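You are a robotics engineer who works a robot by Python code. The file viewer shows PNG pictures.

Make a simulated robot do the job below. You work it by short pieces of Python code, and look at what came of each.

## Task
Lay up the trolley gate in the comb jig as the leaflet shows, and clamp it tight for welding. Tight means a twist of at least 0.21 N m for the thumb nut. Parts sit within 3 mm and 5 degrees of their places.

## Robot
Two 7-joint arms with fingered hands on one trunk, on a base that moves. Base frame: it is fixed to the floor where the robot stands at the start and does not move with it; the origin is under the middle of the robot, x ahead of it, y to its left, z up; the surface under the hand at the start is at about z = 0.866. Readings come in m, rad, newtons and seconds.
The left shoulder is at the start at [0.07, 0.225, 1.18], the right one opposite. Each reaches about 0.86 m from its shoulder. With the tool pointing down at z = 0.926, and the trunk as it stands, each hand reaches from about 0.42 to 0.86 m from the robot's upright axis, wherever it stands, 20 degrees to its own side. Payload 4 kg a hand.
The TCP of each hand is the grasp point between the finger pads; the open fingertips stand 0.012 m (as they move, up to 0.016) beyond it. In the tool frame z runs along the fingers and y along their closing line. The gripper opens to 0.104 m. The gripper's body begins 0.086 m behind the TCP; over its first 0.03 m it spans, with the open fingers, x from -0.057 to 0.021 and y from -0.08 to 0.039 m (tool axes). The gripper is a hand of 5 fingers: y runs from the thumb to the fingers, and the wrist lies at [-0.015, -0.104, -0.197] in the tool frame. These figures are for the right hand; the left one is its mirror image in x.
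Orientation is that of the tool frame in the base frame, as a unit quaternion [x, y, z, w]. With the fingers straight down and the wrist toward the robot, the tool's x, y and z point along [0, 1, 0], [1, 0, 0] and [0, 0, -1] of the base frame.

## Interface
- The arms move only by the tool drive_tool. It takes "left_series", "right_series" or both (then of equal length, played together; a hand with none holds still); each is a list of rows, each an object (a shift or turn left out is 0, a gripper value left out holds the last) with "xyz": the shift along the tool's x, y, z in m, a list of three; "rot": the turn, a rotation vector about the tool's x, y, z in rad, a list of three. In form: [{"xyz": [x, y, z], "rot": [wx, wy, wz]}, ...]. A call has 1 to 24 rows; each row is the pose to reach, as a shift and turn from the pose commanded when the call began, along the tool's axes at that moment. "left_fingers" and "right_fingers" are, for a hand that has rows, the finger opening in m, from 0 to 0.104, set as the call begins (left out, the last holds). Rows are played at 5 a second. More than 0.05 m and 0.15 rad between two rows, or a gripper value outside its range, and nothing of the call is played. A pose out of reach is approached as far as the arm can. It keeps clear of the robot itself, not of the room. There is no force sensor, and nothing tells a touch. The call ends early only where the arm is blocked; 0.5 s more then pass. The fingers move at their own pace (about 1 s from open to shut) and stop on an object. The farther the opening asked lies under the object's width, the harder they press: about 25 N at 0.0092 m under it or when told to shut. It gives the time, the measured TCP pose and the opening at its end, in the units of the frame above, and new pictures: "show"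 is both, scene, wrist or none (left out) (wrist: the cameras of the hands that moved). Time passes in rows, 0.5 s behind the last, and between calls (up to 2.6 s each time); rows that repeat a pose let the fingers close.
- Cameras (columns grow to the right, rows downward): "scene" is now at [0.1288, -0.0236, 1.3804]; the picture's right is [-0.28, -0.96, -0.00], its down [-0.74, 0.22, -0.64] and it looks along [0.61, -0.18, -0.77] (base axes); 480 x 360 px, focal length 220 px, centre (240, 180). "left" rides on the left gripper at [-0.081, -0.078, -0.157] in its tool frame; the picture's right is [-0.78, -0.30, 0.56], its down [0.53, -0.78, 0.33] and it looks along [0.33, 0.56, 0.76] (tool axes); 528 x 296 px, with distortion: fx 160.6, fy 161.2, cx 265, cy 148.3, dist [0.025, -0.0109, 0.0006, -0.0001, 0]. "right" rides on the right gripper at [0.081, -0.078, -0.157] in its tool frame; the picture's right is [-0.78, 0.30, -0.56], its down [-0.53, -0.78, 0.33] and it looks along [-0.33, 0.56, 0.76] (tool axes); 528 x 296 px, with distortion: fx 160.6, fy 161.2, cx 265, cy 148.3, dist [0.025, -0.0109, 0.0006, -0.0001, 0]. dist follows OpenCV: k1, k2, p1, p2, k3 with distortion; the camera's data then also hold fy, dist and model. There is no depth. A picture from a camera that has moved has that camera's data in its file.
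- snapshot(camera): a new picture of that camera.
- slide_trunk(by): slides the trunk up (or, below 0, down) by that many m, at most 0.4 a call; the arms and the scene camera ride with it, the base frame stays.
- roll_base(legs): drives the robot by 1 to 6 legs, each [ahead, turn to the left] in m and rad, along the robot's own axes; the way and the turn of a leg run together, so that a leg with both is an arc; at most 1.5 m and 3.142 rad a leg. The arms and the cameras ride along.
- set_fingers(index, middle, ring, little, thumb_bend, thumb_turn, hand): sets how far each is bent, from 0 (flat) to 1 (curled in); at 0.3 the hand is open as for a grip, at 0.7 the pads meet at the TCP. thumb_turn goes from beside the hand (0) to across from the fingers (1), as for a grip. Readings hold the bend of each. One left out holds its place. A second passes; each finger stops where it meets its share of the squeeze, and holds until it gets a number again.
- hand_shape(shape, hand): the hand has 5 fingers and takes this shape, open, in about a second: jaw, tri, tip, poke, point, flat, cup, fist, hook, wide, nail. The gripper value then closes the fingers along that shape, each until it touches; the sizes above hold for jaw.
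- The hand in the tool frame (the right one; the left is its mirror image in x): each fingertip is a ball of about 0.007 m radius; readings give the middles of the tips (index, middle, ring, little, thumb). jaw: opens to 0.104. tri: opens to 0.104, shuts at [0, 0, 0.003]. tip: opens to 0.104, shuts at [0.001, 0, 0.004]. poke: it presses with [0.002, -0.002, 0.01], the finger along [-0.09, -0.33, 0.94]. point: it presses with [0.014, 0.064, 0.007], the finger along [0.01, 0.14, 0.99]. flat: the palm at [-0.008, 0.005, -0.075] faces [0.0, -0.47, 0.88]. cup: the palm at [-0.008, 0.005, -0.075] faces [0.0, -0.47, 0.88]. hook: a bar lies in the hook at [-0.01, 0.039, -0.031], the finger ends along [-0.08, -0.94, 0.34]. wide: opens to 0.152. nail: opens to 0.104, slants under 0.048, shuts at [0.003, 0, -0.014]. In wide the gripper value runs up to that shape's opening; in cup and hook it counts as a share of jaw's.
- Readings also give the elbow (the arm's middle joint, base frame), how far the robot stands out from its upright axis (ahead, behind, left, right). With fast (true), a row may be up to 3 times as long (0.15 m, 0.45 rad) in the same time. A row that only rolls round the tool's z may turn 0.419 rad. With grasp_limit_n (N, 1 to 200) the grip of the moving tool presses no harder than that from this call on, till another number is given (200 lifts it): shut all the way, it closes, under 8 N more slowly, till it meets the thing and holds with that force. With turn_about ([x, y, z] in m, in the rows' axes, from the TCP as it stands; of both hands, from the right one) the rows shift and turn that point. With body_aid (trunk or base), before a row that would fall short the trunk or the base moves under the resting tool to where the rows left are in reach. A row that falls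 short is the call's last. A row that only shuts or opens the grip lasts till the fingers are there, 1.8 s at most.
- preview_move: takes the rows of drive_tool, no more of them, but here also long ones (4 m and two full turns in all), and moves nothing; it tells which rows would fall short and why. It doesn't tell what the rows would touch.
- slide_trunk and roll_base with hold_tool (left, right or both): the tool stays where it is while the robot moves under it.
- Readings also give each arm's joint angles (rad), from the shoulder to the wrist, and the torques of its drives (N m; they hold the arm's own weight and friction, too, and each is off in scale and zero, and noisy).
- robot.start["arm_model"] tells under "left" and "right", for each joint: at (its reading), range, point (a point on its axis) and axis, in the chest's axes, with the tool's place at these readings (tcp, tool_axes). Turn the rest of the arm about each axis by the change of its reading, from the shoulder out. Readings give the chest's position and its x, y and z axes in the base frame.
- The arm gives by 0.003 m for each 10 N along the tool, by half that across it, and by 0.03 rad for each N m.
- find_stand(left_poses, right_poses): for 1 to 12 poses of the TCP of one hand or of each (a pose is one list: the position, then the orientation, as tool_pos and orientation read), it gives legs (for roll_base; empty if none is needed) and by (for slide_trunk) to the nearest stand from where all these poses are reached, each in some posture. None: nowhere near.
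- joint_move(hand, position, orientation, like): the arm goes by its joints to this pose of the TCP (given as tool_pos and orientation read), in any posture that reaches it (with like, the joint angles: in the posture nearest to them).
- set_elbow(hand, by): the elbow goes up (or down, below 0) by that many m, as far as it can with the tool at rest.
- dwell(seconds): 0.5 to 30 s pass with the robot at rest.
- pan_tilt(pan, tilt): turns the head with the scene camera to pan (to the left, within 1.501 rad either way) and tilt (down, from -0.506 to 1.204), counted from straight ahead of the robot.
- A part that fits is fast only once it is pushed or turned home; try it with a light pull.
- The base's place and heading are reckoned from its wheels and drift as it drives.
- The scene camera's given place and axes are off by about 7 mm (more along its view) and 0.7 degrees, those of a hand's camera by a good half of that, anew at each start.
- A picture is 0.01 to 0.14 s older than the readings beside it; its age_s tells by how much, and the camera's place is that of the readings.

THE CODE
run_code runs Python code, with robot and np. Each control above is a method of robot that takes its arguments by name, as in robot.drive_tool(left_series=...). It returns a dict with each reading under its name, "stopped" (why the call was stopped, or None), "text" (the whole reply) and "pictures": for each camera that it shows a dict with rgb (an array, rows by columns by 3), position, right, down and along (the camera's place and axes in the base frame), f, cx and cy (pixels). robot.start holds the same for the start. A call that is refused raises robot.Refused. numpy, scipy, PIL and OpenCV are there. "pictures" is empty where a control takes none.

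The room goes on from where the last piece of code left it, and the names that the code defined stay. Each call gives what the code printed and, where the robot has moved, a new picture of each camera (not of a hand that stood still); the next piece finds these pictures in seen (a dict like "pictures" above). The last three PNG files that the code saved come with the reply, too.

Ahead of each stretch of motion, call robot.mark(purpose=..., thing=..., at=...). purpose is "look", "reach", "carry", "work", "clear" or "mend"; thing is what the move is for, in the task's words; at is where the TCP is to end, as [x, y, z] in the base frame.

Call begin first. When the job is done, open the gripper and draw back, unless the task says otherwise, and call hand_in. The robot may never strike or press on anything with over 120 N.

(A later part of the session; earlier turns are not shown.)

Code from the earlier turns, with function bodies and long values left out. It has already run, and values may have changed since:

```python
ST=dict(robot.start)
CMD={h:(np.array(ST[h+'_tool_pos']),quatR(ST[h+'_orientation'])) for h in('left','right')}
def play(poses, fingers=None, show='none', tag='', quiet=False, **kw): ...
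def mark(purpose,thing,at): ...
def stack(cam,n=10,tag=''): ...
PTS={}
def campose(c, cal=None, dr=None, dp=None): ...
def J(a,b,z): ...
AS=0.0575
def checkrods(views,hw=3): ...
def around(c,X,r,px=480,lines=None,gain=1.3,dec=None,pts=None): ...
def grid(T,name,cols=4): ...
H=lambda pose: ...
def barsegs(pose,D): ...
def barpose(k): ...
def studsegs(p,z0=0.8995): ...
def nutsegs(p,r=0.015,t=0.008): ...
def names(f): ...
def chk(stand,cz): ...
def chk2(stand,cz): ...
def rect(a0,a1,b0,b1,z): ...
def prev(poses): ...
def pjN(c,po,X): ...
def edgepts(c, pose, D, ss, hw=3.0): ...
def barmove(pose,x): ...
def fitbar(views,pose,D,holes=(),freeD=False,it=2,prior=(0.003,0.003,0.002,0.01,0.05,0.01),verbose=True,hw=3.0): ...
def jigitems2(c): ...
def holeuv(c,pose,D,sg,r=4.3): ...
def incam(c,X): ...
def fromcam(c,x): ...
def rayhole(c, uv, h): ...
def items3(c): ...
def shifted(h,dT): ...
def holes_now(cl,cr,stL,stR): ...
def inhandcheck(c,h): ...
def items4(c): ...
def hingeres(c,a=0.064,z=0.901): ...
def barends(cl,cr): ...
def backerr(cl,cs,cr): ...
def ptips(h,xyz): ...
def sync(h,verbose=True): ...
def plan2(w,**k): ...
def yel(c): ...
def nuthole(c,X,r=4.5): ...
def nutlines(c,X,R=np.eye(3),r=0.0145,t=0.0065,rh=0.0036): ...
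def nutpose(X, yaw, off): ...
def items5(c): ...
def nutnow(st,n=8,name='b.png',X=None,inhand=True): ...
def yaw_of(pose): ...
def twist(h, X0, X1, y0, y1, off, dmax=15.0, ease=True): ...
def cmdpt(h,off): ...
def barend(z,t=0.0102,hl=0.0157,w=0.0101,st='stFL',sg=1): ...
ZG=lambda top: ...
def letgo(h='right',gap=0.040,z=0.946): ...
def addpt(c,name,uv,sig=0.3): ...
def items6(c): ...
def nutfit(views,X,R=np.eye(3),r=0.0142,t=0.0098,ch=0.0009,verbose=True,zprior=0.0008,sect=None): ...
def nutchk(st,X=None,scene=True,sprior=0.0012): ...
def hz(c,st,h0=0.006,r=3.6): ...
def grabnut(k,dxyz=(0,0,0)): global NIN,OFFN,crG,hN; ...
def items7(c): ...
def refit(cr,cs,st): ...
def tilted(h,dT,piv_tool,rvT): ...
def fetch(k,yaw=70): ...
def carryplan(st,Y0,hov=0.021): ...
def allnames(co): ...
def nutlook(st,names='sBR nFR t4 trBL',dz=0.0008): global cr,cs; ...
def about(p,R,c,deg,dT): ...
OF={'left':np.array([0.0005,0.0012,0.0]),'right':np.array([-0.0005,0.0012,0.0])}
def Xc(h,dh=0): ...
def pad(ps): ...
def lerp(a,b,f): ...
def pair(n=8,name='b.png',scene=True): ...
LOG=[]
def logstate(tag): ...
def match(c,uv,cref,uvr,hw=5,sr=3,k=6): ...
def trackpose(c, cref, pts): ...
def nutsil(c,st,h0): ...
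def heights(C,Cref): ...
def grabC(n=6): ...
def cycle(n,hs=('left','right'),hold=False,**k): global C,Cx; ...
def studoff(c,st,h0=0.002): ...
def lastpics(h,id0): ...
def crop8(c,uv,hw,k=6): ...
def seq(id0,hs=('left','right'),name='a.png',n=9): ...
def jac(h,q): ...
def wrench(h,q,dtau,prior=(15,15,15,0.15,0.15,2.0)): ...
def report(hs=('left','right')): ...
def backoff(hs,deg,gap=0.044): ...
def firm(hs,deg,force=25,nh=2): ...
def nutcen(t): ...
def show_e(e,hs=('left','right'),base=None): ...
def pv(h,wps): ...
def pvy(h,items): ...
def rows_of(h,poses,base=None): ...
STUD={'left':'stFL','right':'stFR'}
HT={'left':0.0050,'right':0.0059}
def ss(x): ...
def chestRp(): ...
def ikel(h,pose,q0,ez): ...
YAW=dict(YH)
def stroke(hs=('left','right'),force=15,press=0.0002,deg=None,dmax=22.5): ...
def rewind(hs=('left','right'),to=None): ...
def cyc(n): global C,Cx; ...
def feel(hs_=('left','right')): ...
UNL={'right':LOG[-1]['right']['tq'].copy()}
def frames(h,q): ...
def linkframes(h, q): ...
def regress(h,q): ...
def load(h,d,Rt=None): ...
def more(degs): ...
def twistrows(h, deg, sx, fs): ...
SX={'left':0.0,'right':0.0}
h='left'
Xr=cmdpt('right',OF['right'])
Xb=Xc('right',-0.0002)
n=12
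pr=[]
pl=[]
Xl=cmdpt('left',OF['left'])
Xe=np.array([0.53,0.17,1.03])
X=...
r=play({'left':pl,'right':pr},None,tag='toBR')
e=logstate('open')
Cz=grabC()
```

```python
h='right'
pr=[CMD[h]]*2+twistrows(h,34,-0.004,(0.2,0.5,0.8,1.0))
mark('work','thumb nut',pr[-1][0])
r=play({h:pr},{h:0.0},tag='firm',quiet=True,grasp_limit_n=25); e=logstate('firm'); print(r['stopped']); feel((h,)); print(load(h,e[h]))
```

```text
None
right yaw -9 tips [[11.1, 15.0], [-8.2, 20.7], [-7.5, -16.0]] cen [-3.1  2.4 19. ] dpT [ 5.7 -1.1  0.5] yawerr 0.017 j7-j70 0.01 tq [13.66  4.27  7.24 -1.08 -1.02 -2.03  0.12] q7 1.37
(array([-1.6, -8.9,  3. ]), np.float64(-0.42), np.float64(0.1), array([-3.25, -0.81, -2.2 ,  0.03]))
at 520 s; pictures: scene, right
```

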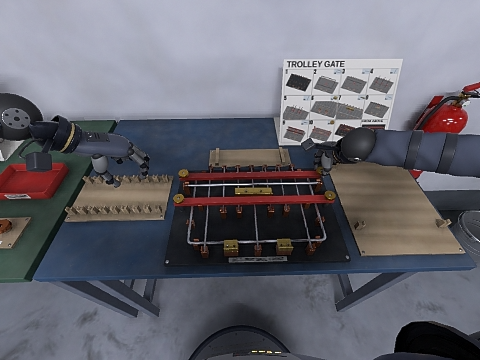

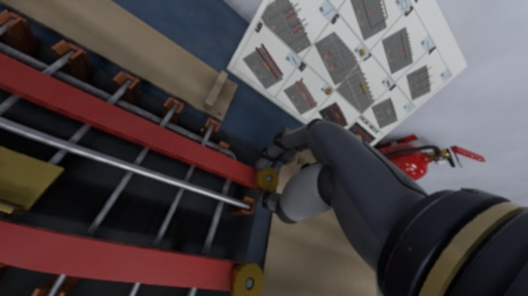

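```python
h='right'
pr=twistrows(h,0,0.0,(0.4,0.9,1.0))
mark('clear','thumb nut',pr[-1][0])
r=play({h:pr},{h:0.044},tag='letgo',quiet=True); e=logstate('open'); print(r['stopped'],load(h,e[h]),e[h]['gap'],np.round(e[h]['dp']*1000,1))
print('right loaded minus unloaded',np.round(wrench(h,e[h]['q'],LOG[-2][h]['tq']-e[h]['tq'])[0],2))
Cfin0=stack(h,6)
X0=cmdpt(h,OF[h]); Xe=np.array([0.55,-0.43,1.03]); n=10; pr=[]
for k in range(1,n+1):
    X=X0+(Xe-X0)*ss((k-2.5)/7.5); X[2]=X0[2]+(Xe[2]-X0[2])*(1-(1-k/n)**1.6)
    pr.append(nutpose(X,YAW[h]+(60-YAW[h])*min(1,(k-0.5)/9.0 if k<n else 1),OF[h]))
YAW[h]=60
mark('clear','thumb nut',pr[-1][0])
r=play({h:pr},None,tag='retreat')
Cfin=grabC(); Sfin=stack('scene',6)
```

```text
None (array([ 0.7, -1.1, -0.1]), np.float64(0.03), np.float64(0.1), array([-0.53, -0.25, -0.23, -0.06])) 0.0434 [-0.8 -0.1 -0. ]
right loaded minus unloaded [-2.07 -7.66  2.76 -0.04 -0.04 -0.47]
R t=523.8 T=[ 0.5477 -0.4294  1.0316] err_mm=[-1.2  1.4  1.6] rot=[ 0.002 -0.002  0.002] gap=0.0434 q=[1.728, 1.482, -1.749, 1.794, 2.021, -1.052, -0.787] tq=[7.49, -2.07, 8.57, 1.21, 0.54, 0.32, 0.09]
at 524 s; pictures: scene, right
```

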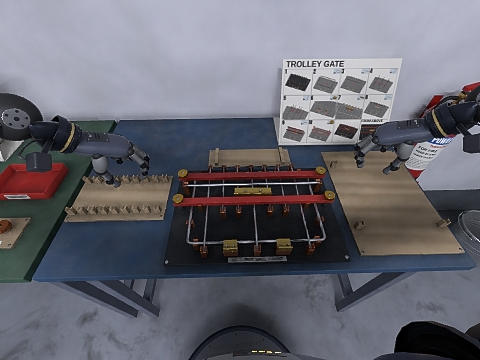

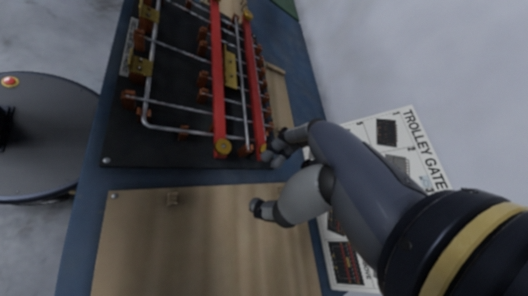

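```python
from PIL import Image
def cropz(c,box,z,g=1.0,rot=0):
    a=c['rgb'].astype(float); a=np.clip(255*(a/255)**(1/g),0,255).astype(np.uint8)
    im=Image.fromarray(a).crop(box); im=im.resize((int(im.width*z),int(im.height*z)),Image.LANCZOS)
    return im.rotate(rot,expand=True) if rot else im
cropz(Sfin,(155,140,365,280),6,1.4).save('a.png')
A_=cropz(Cfin['left'],(235,0,425,175),4.2,1.4); B_=cropz(Cfin['right'],(95,0,290,180),4.1,1.4)
im=Image.new('RGB',(A_.width+B_.width,max(A_.height,B_.height))); im.paste(A_,(0,0)); im.paste(B_,(A_.width,0)); im.save('b.png')
cropz(Cfin0,(0,0,528,296),2.6,1.4).save('c.png')
print(checkrods([Cfin['left'],Cfin['right'],Sfin]) and '')
```

```text
-0.135 [-134.5  896.1] [-135.1  897.1]
-0.09 [-90.6 897.3] [-90.5 896. ]
-0.045 [-53.9 899.2] [-39.8 895.4]
0 [  0.3 896.3] [ -0.6 896.8]
0.045 [ 58.  898.3] [ 35.8 896.2]
0.09 [ 89.6 897. ] [ 90.5 896.2]
0.135 [134.7 896.3] [134.5 896.7]
at 524 s; pictures: a.png, b.png, c.png
```

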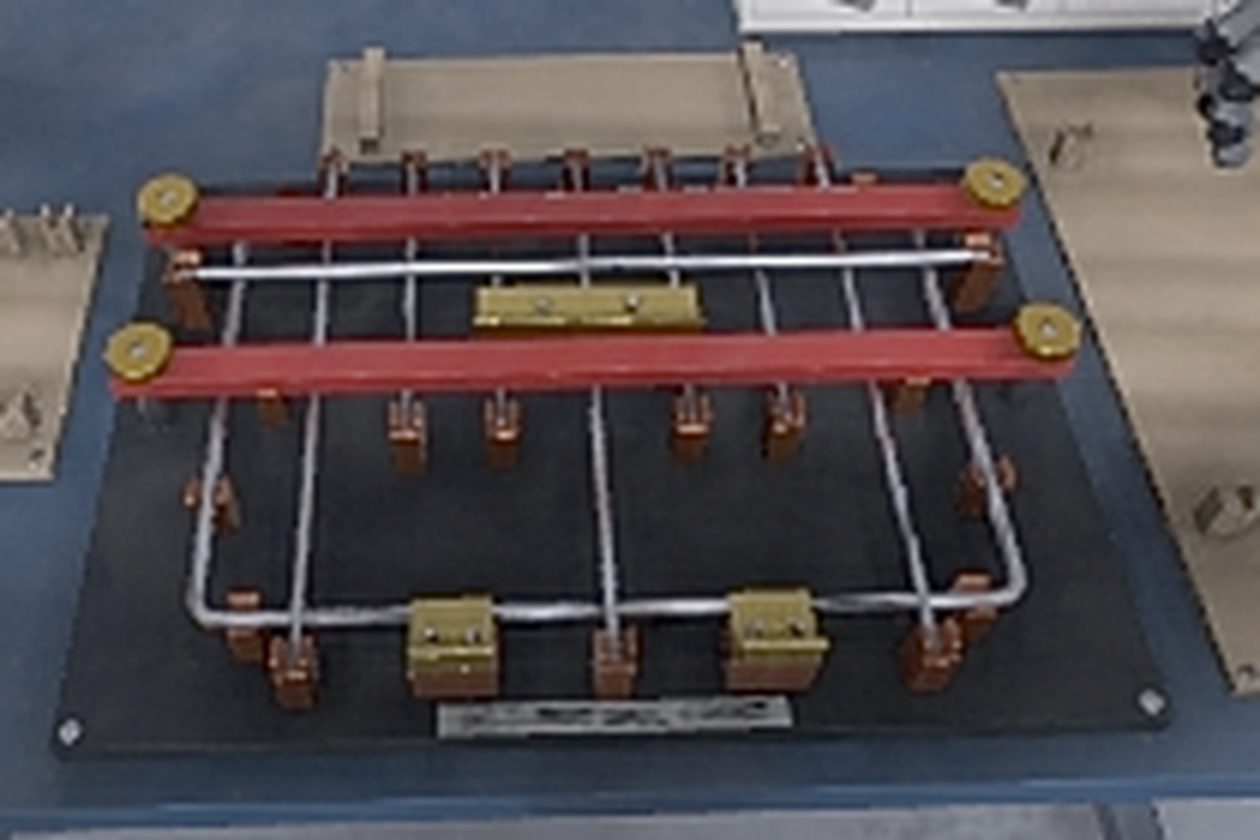

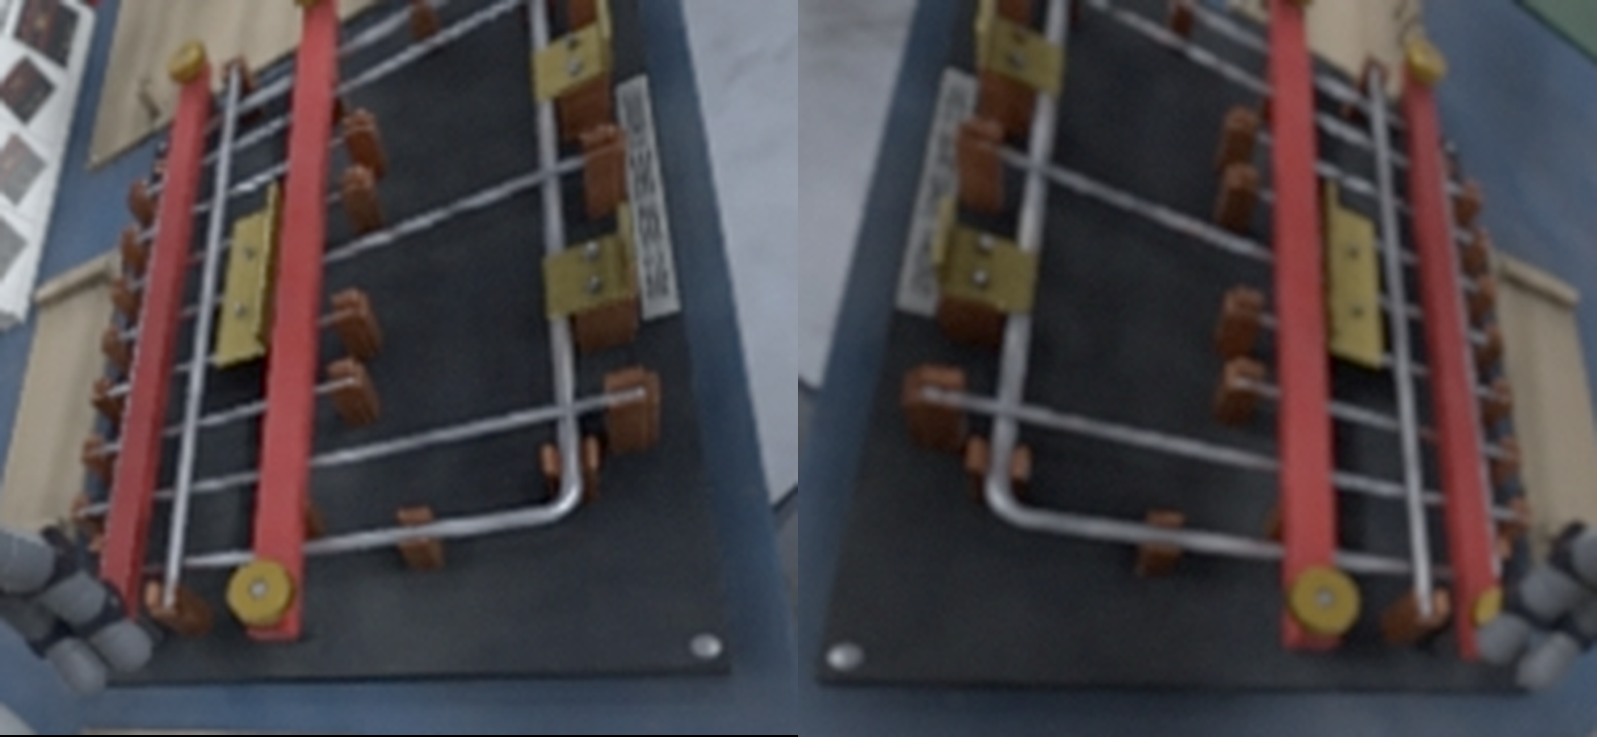

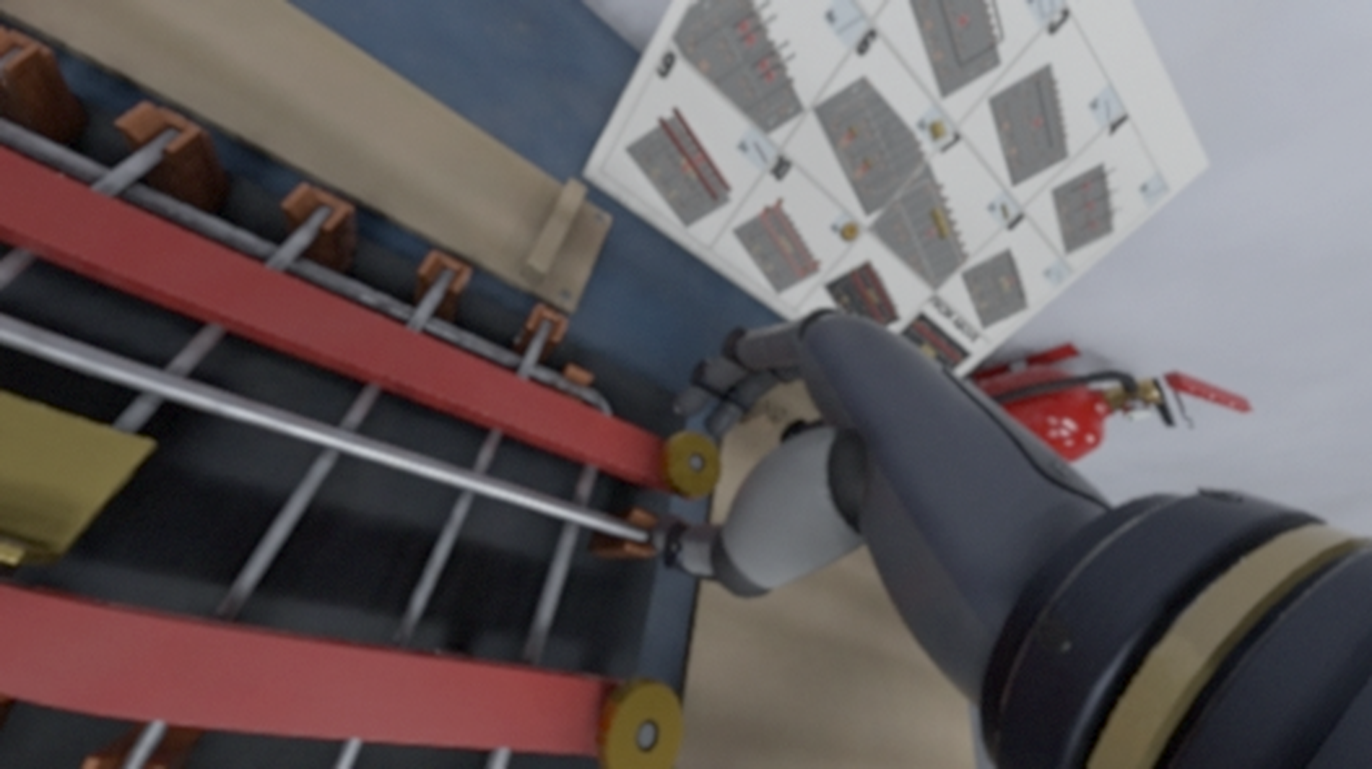

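```python
from PIL import ImageDraw
def ov(c,box,z,g=1.5):
    im=cropz(c,box,z,g); d=ImageDraw.Draw(im); po=campose(c)
    def dot(X,col):
        u=pjN(c,po,X)[0]; x,y=(u[0]+0.5-box[0])*z,(u[1]+0.5-box[1])*z; d.ellipse([x-1.6,y-1.6,x+1.6,y+1.6],fill=col)
    for b in(-0.135,-0.09,-0.045,0,0.045,0.09,0.135):
        L=0.29 if abs(b)in(0,0.135) else 0.175;a=0 if L>0.2 else AS
        for s in np.linspace(-L/2,L/2,13): dot(J(a+s,b,0.8965),(0,255,0))
    for s in np.linspace(-0.2,0.2,17): dot(J(0.064,s,0.901),(0,255,255))
    return im
ov(Cfin0,(0,0,280,296),4.2).save('a.png')
ov(Cfin['left'],(245,20,345,160),8).save('b.png'); ov(Cfin['right'],(185,20,285,160),8).save('c.png')
print(hingeres(Cfin['left']),hingeres(Cfin['right']))
```

```text
[63.1 63.1 62.9 62.8 62.9 62.7 62.8 62.8] [63.4 63.2 62.4 62.3 62.7 62.7 62.6 62.5]
at 524 s; pictures: a.png, b.png, c.png
```

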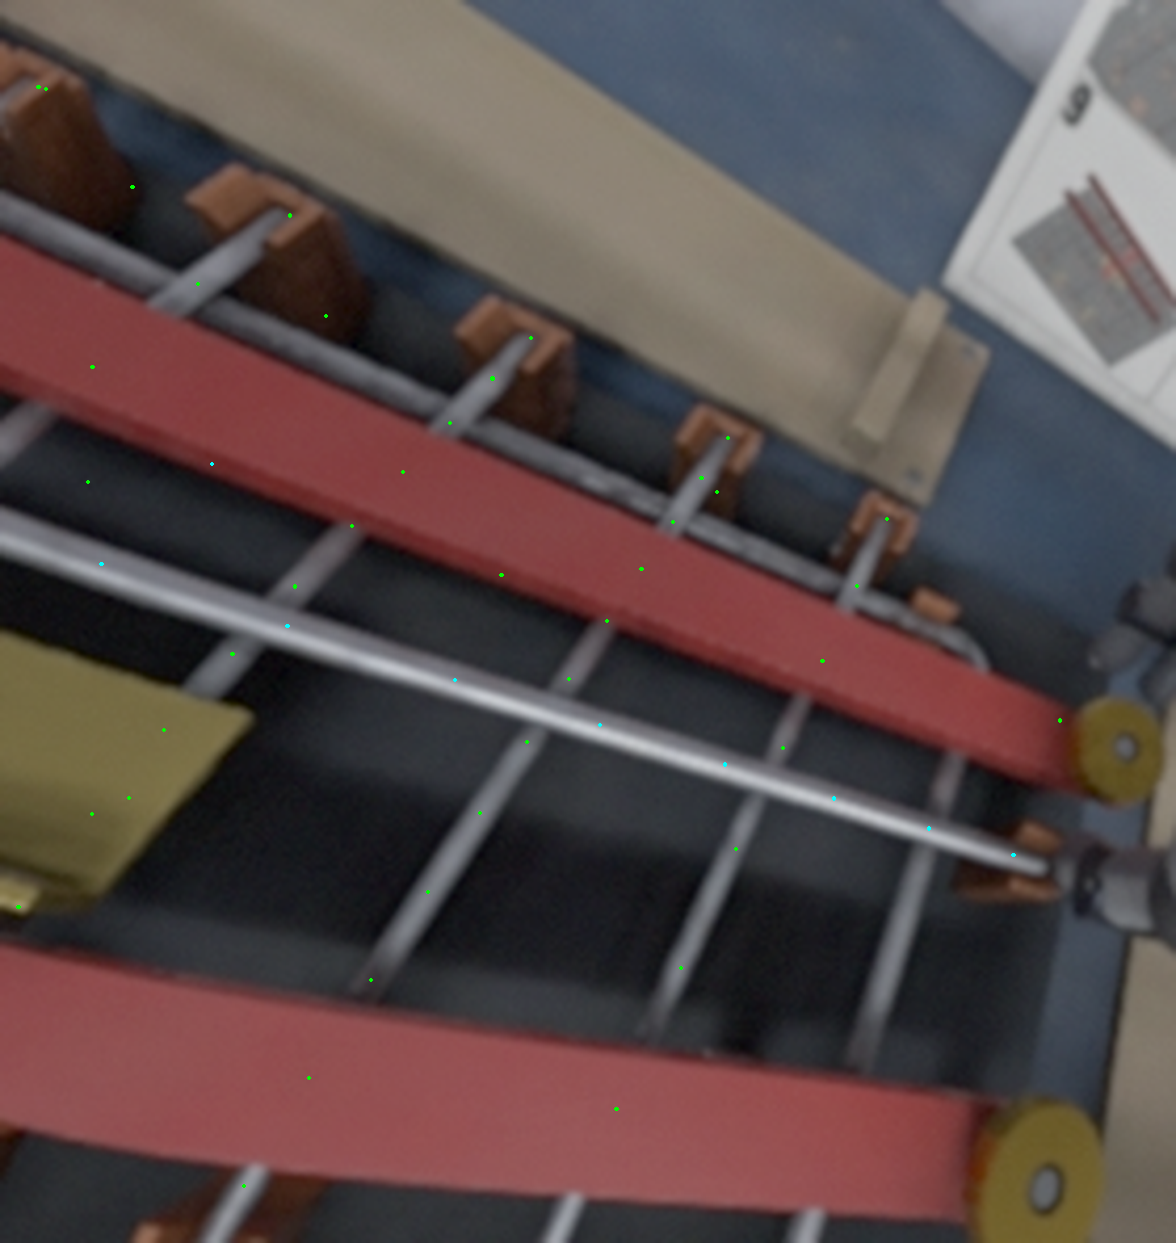

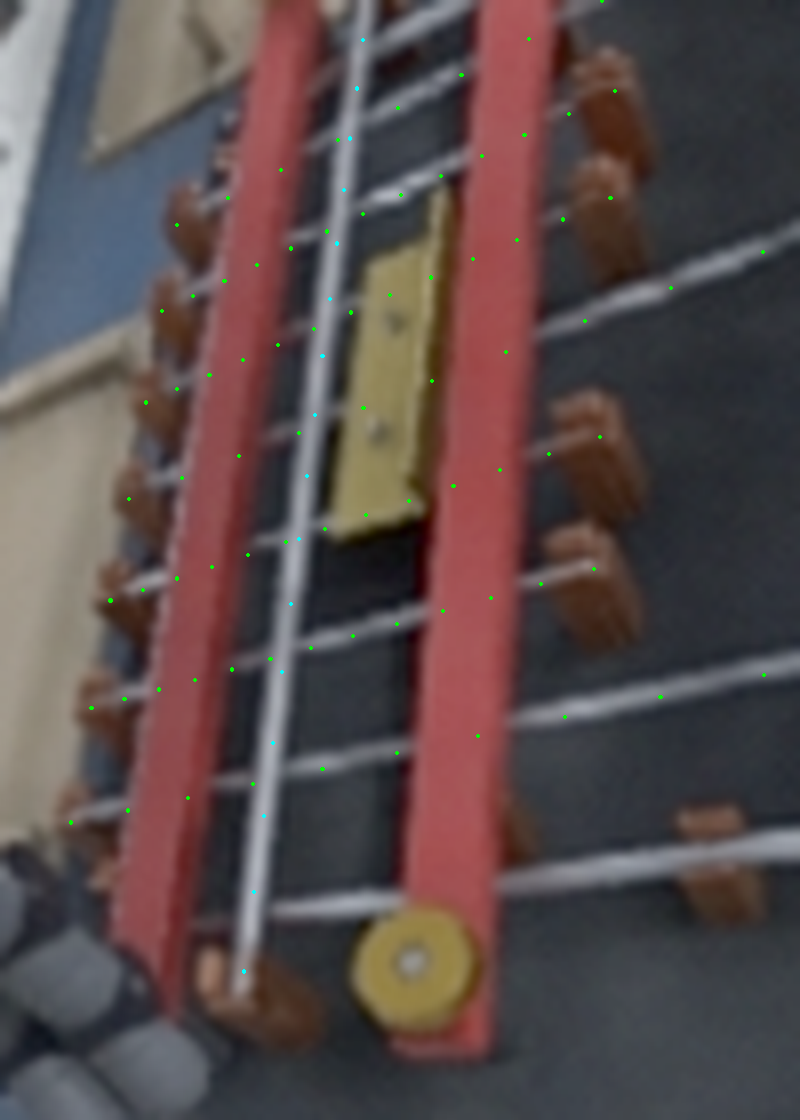

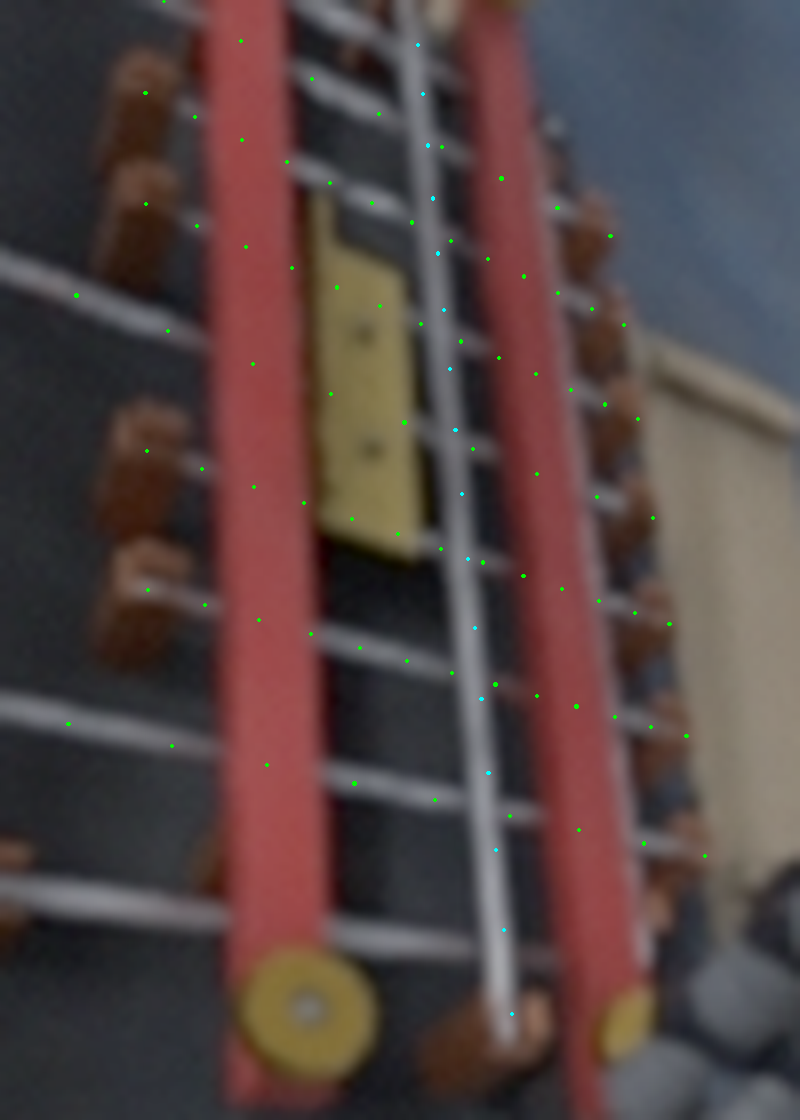

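Request:
hand_in()

```text
Handed in.
```

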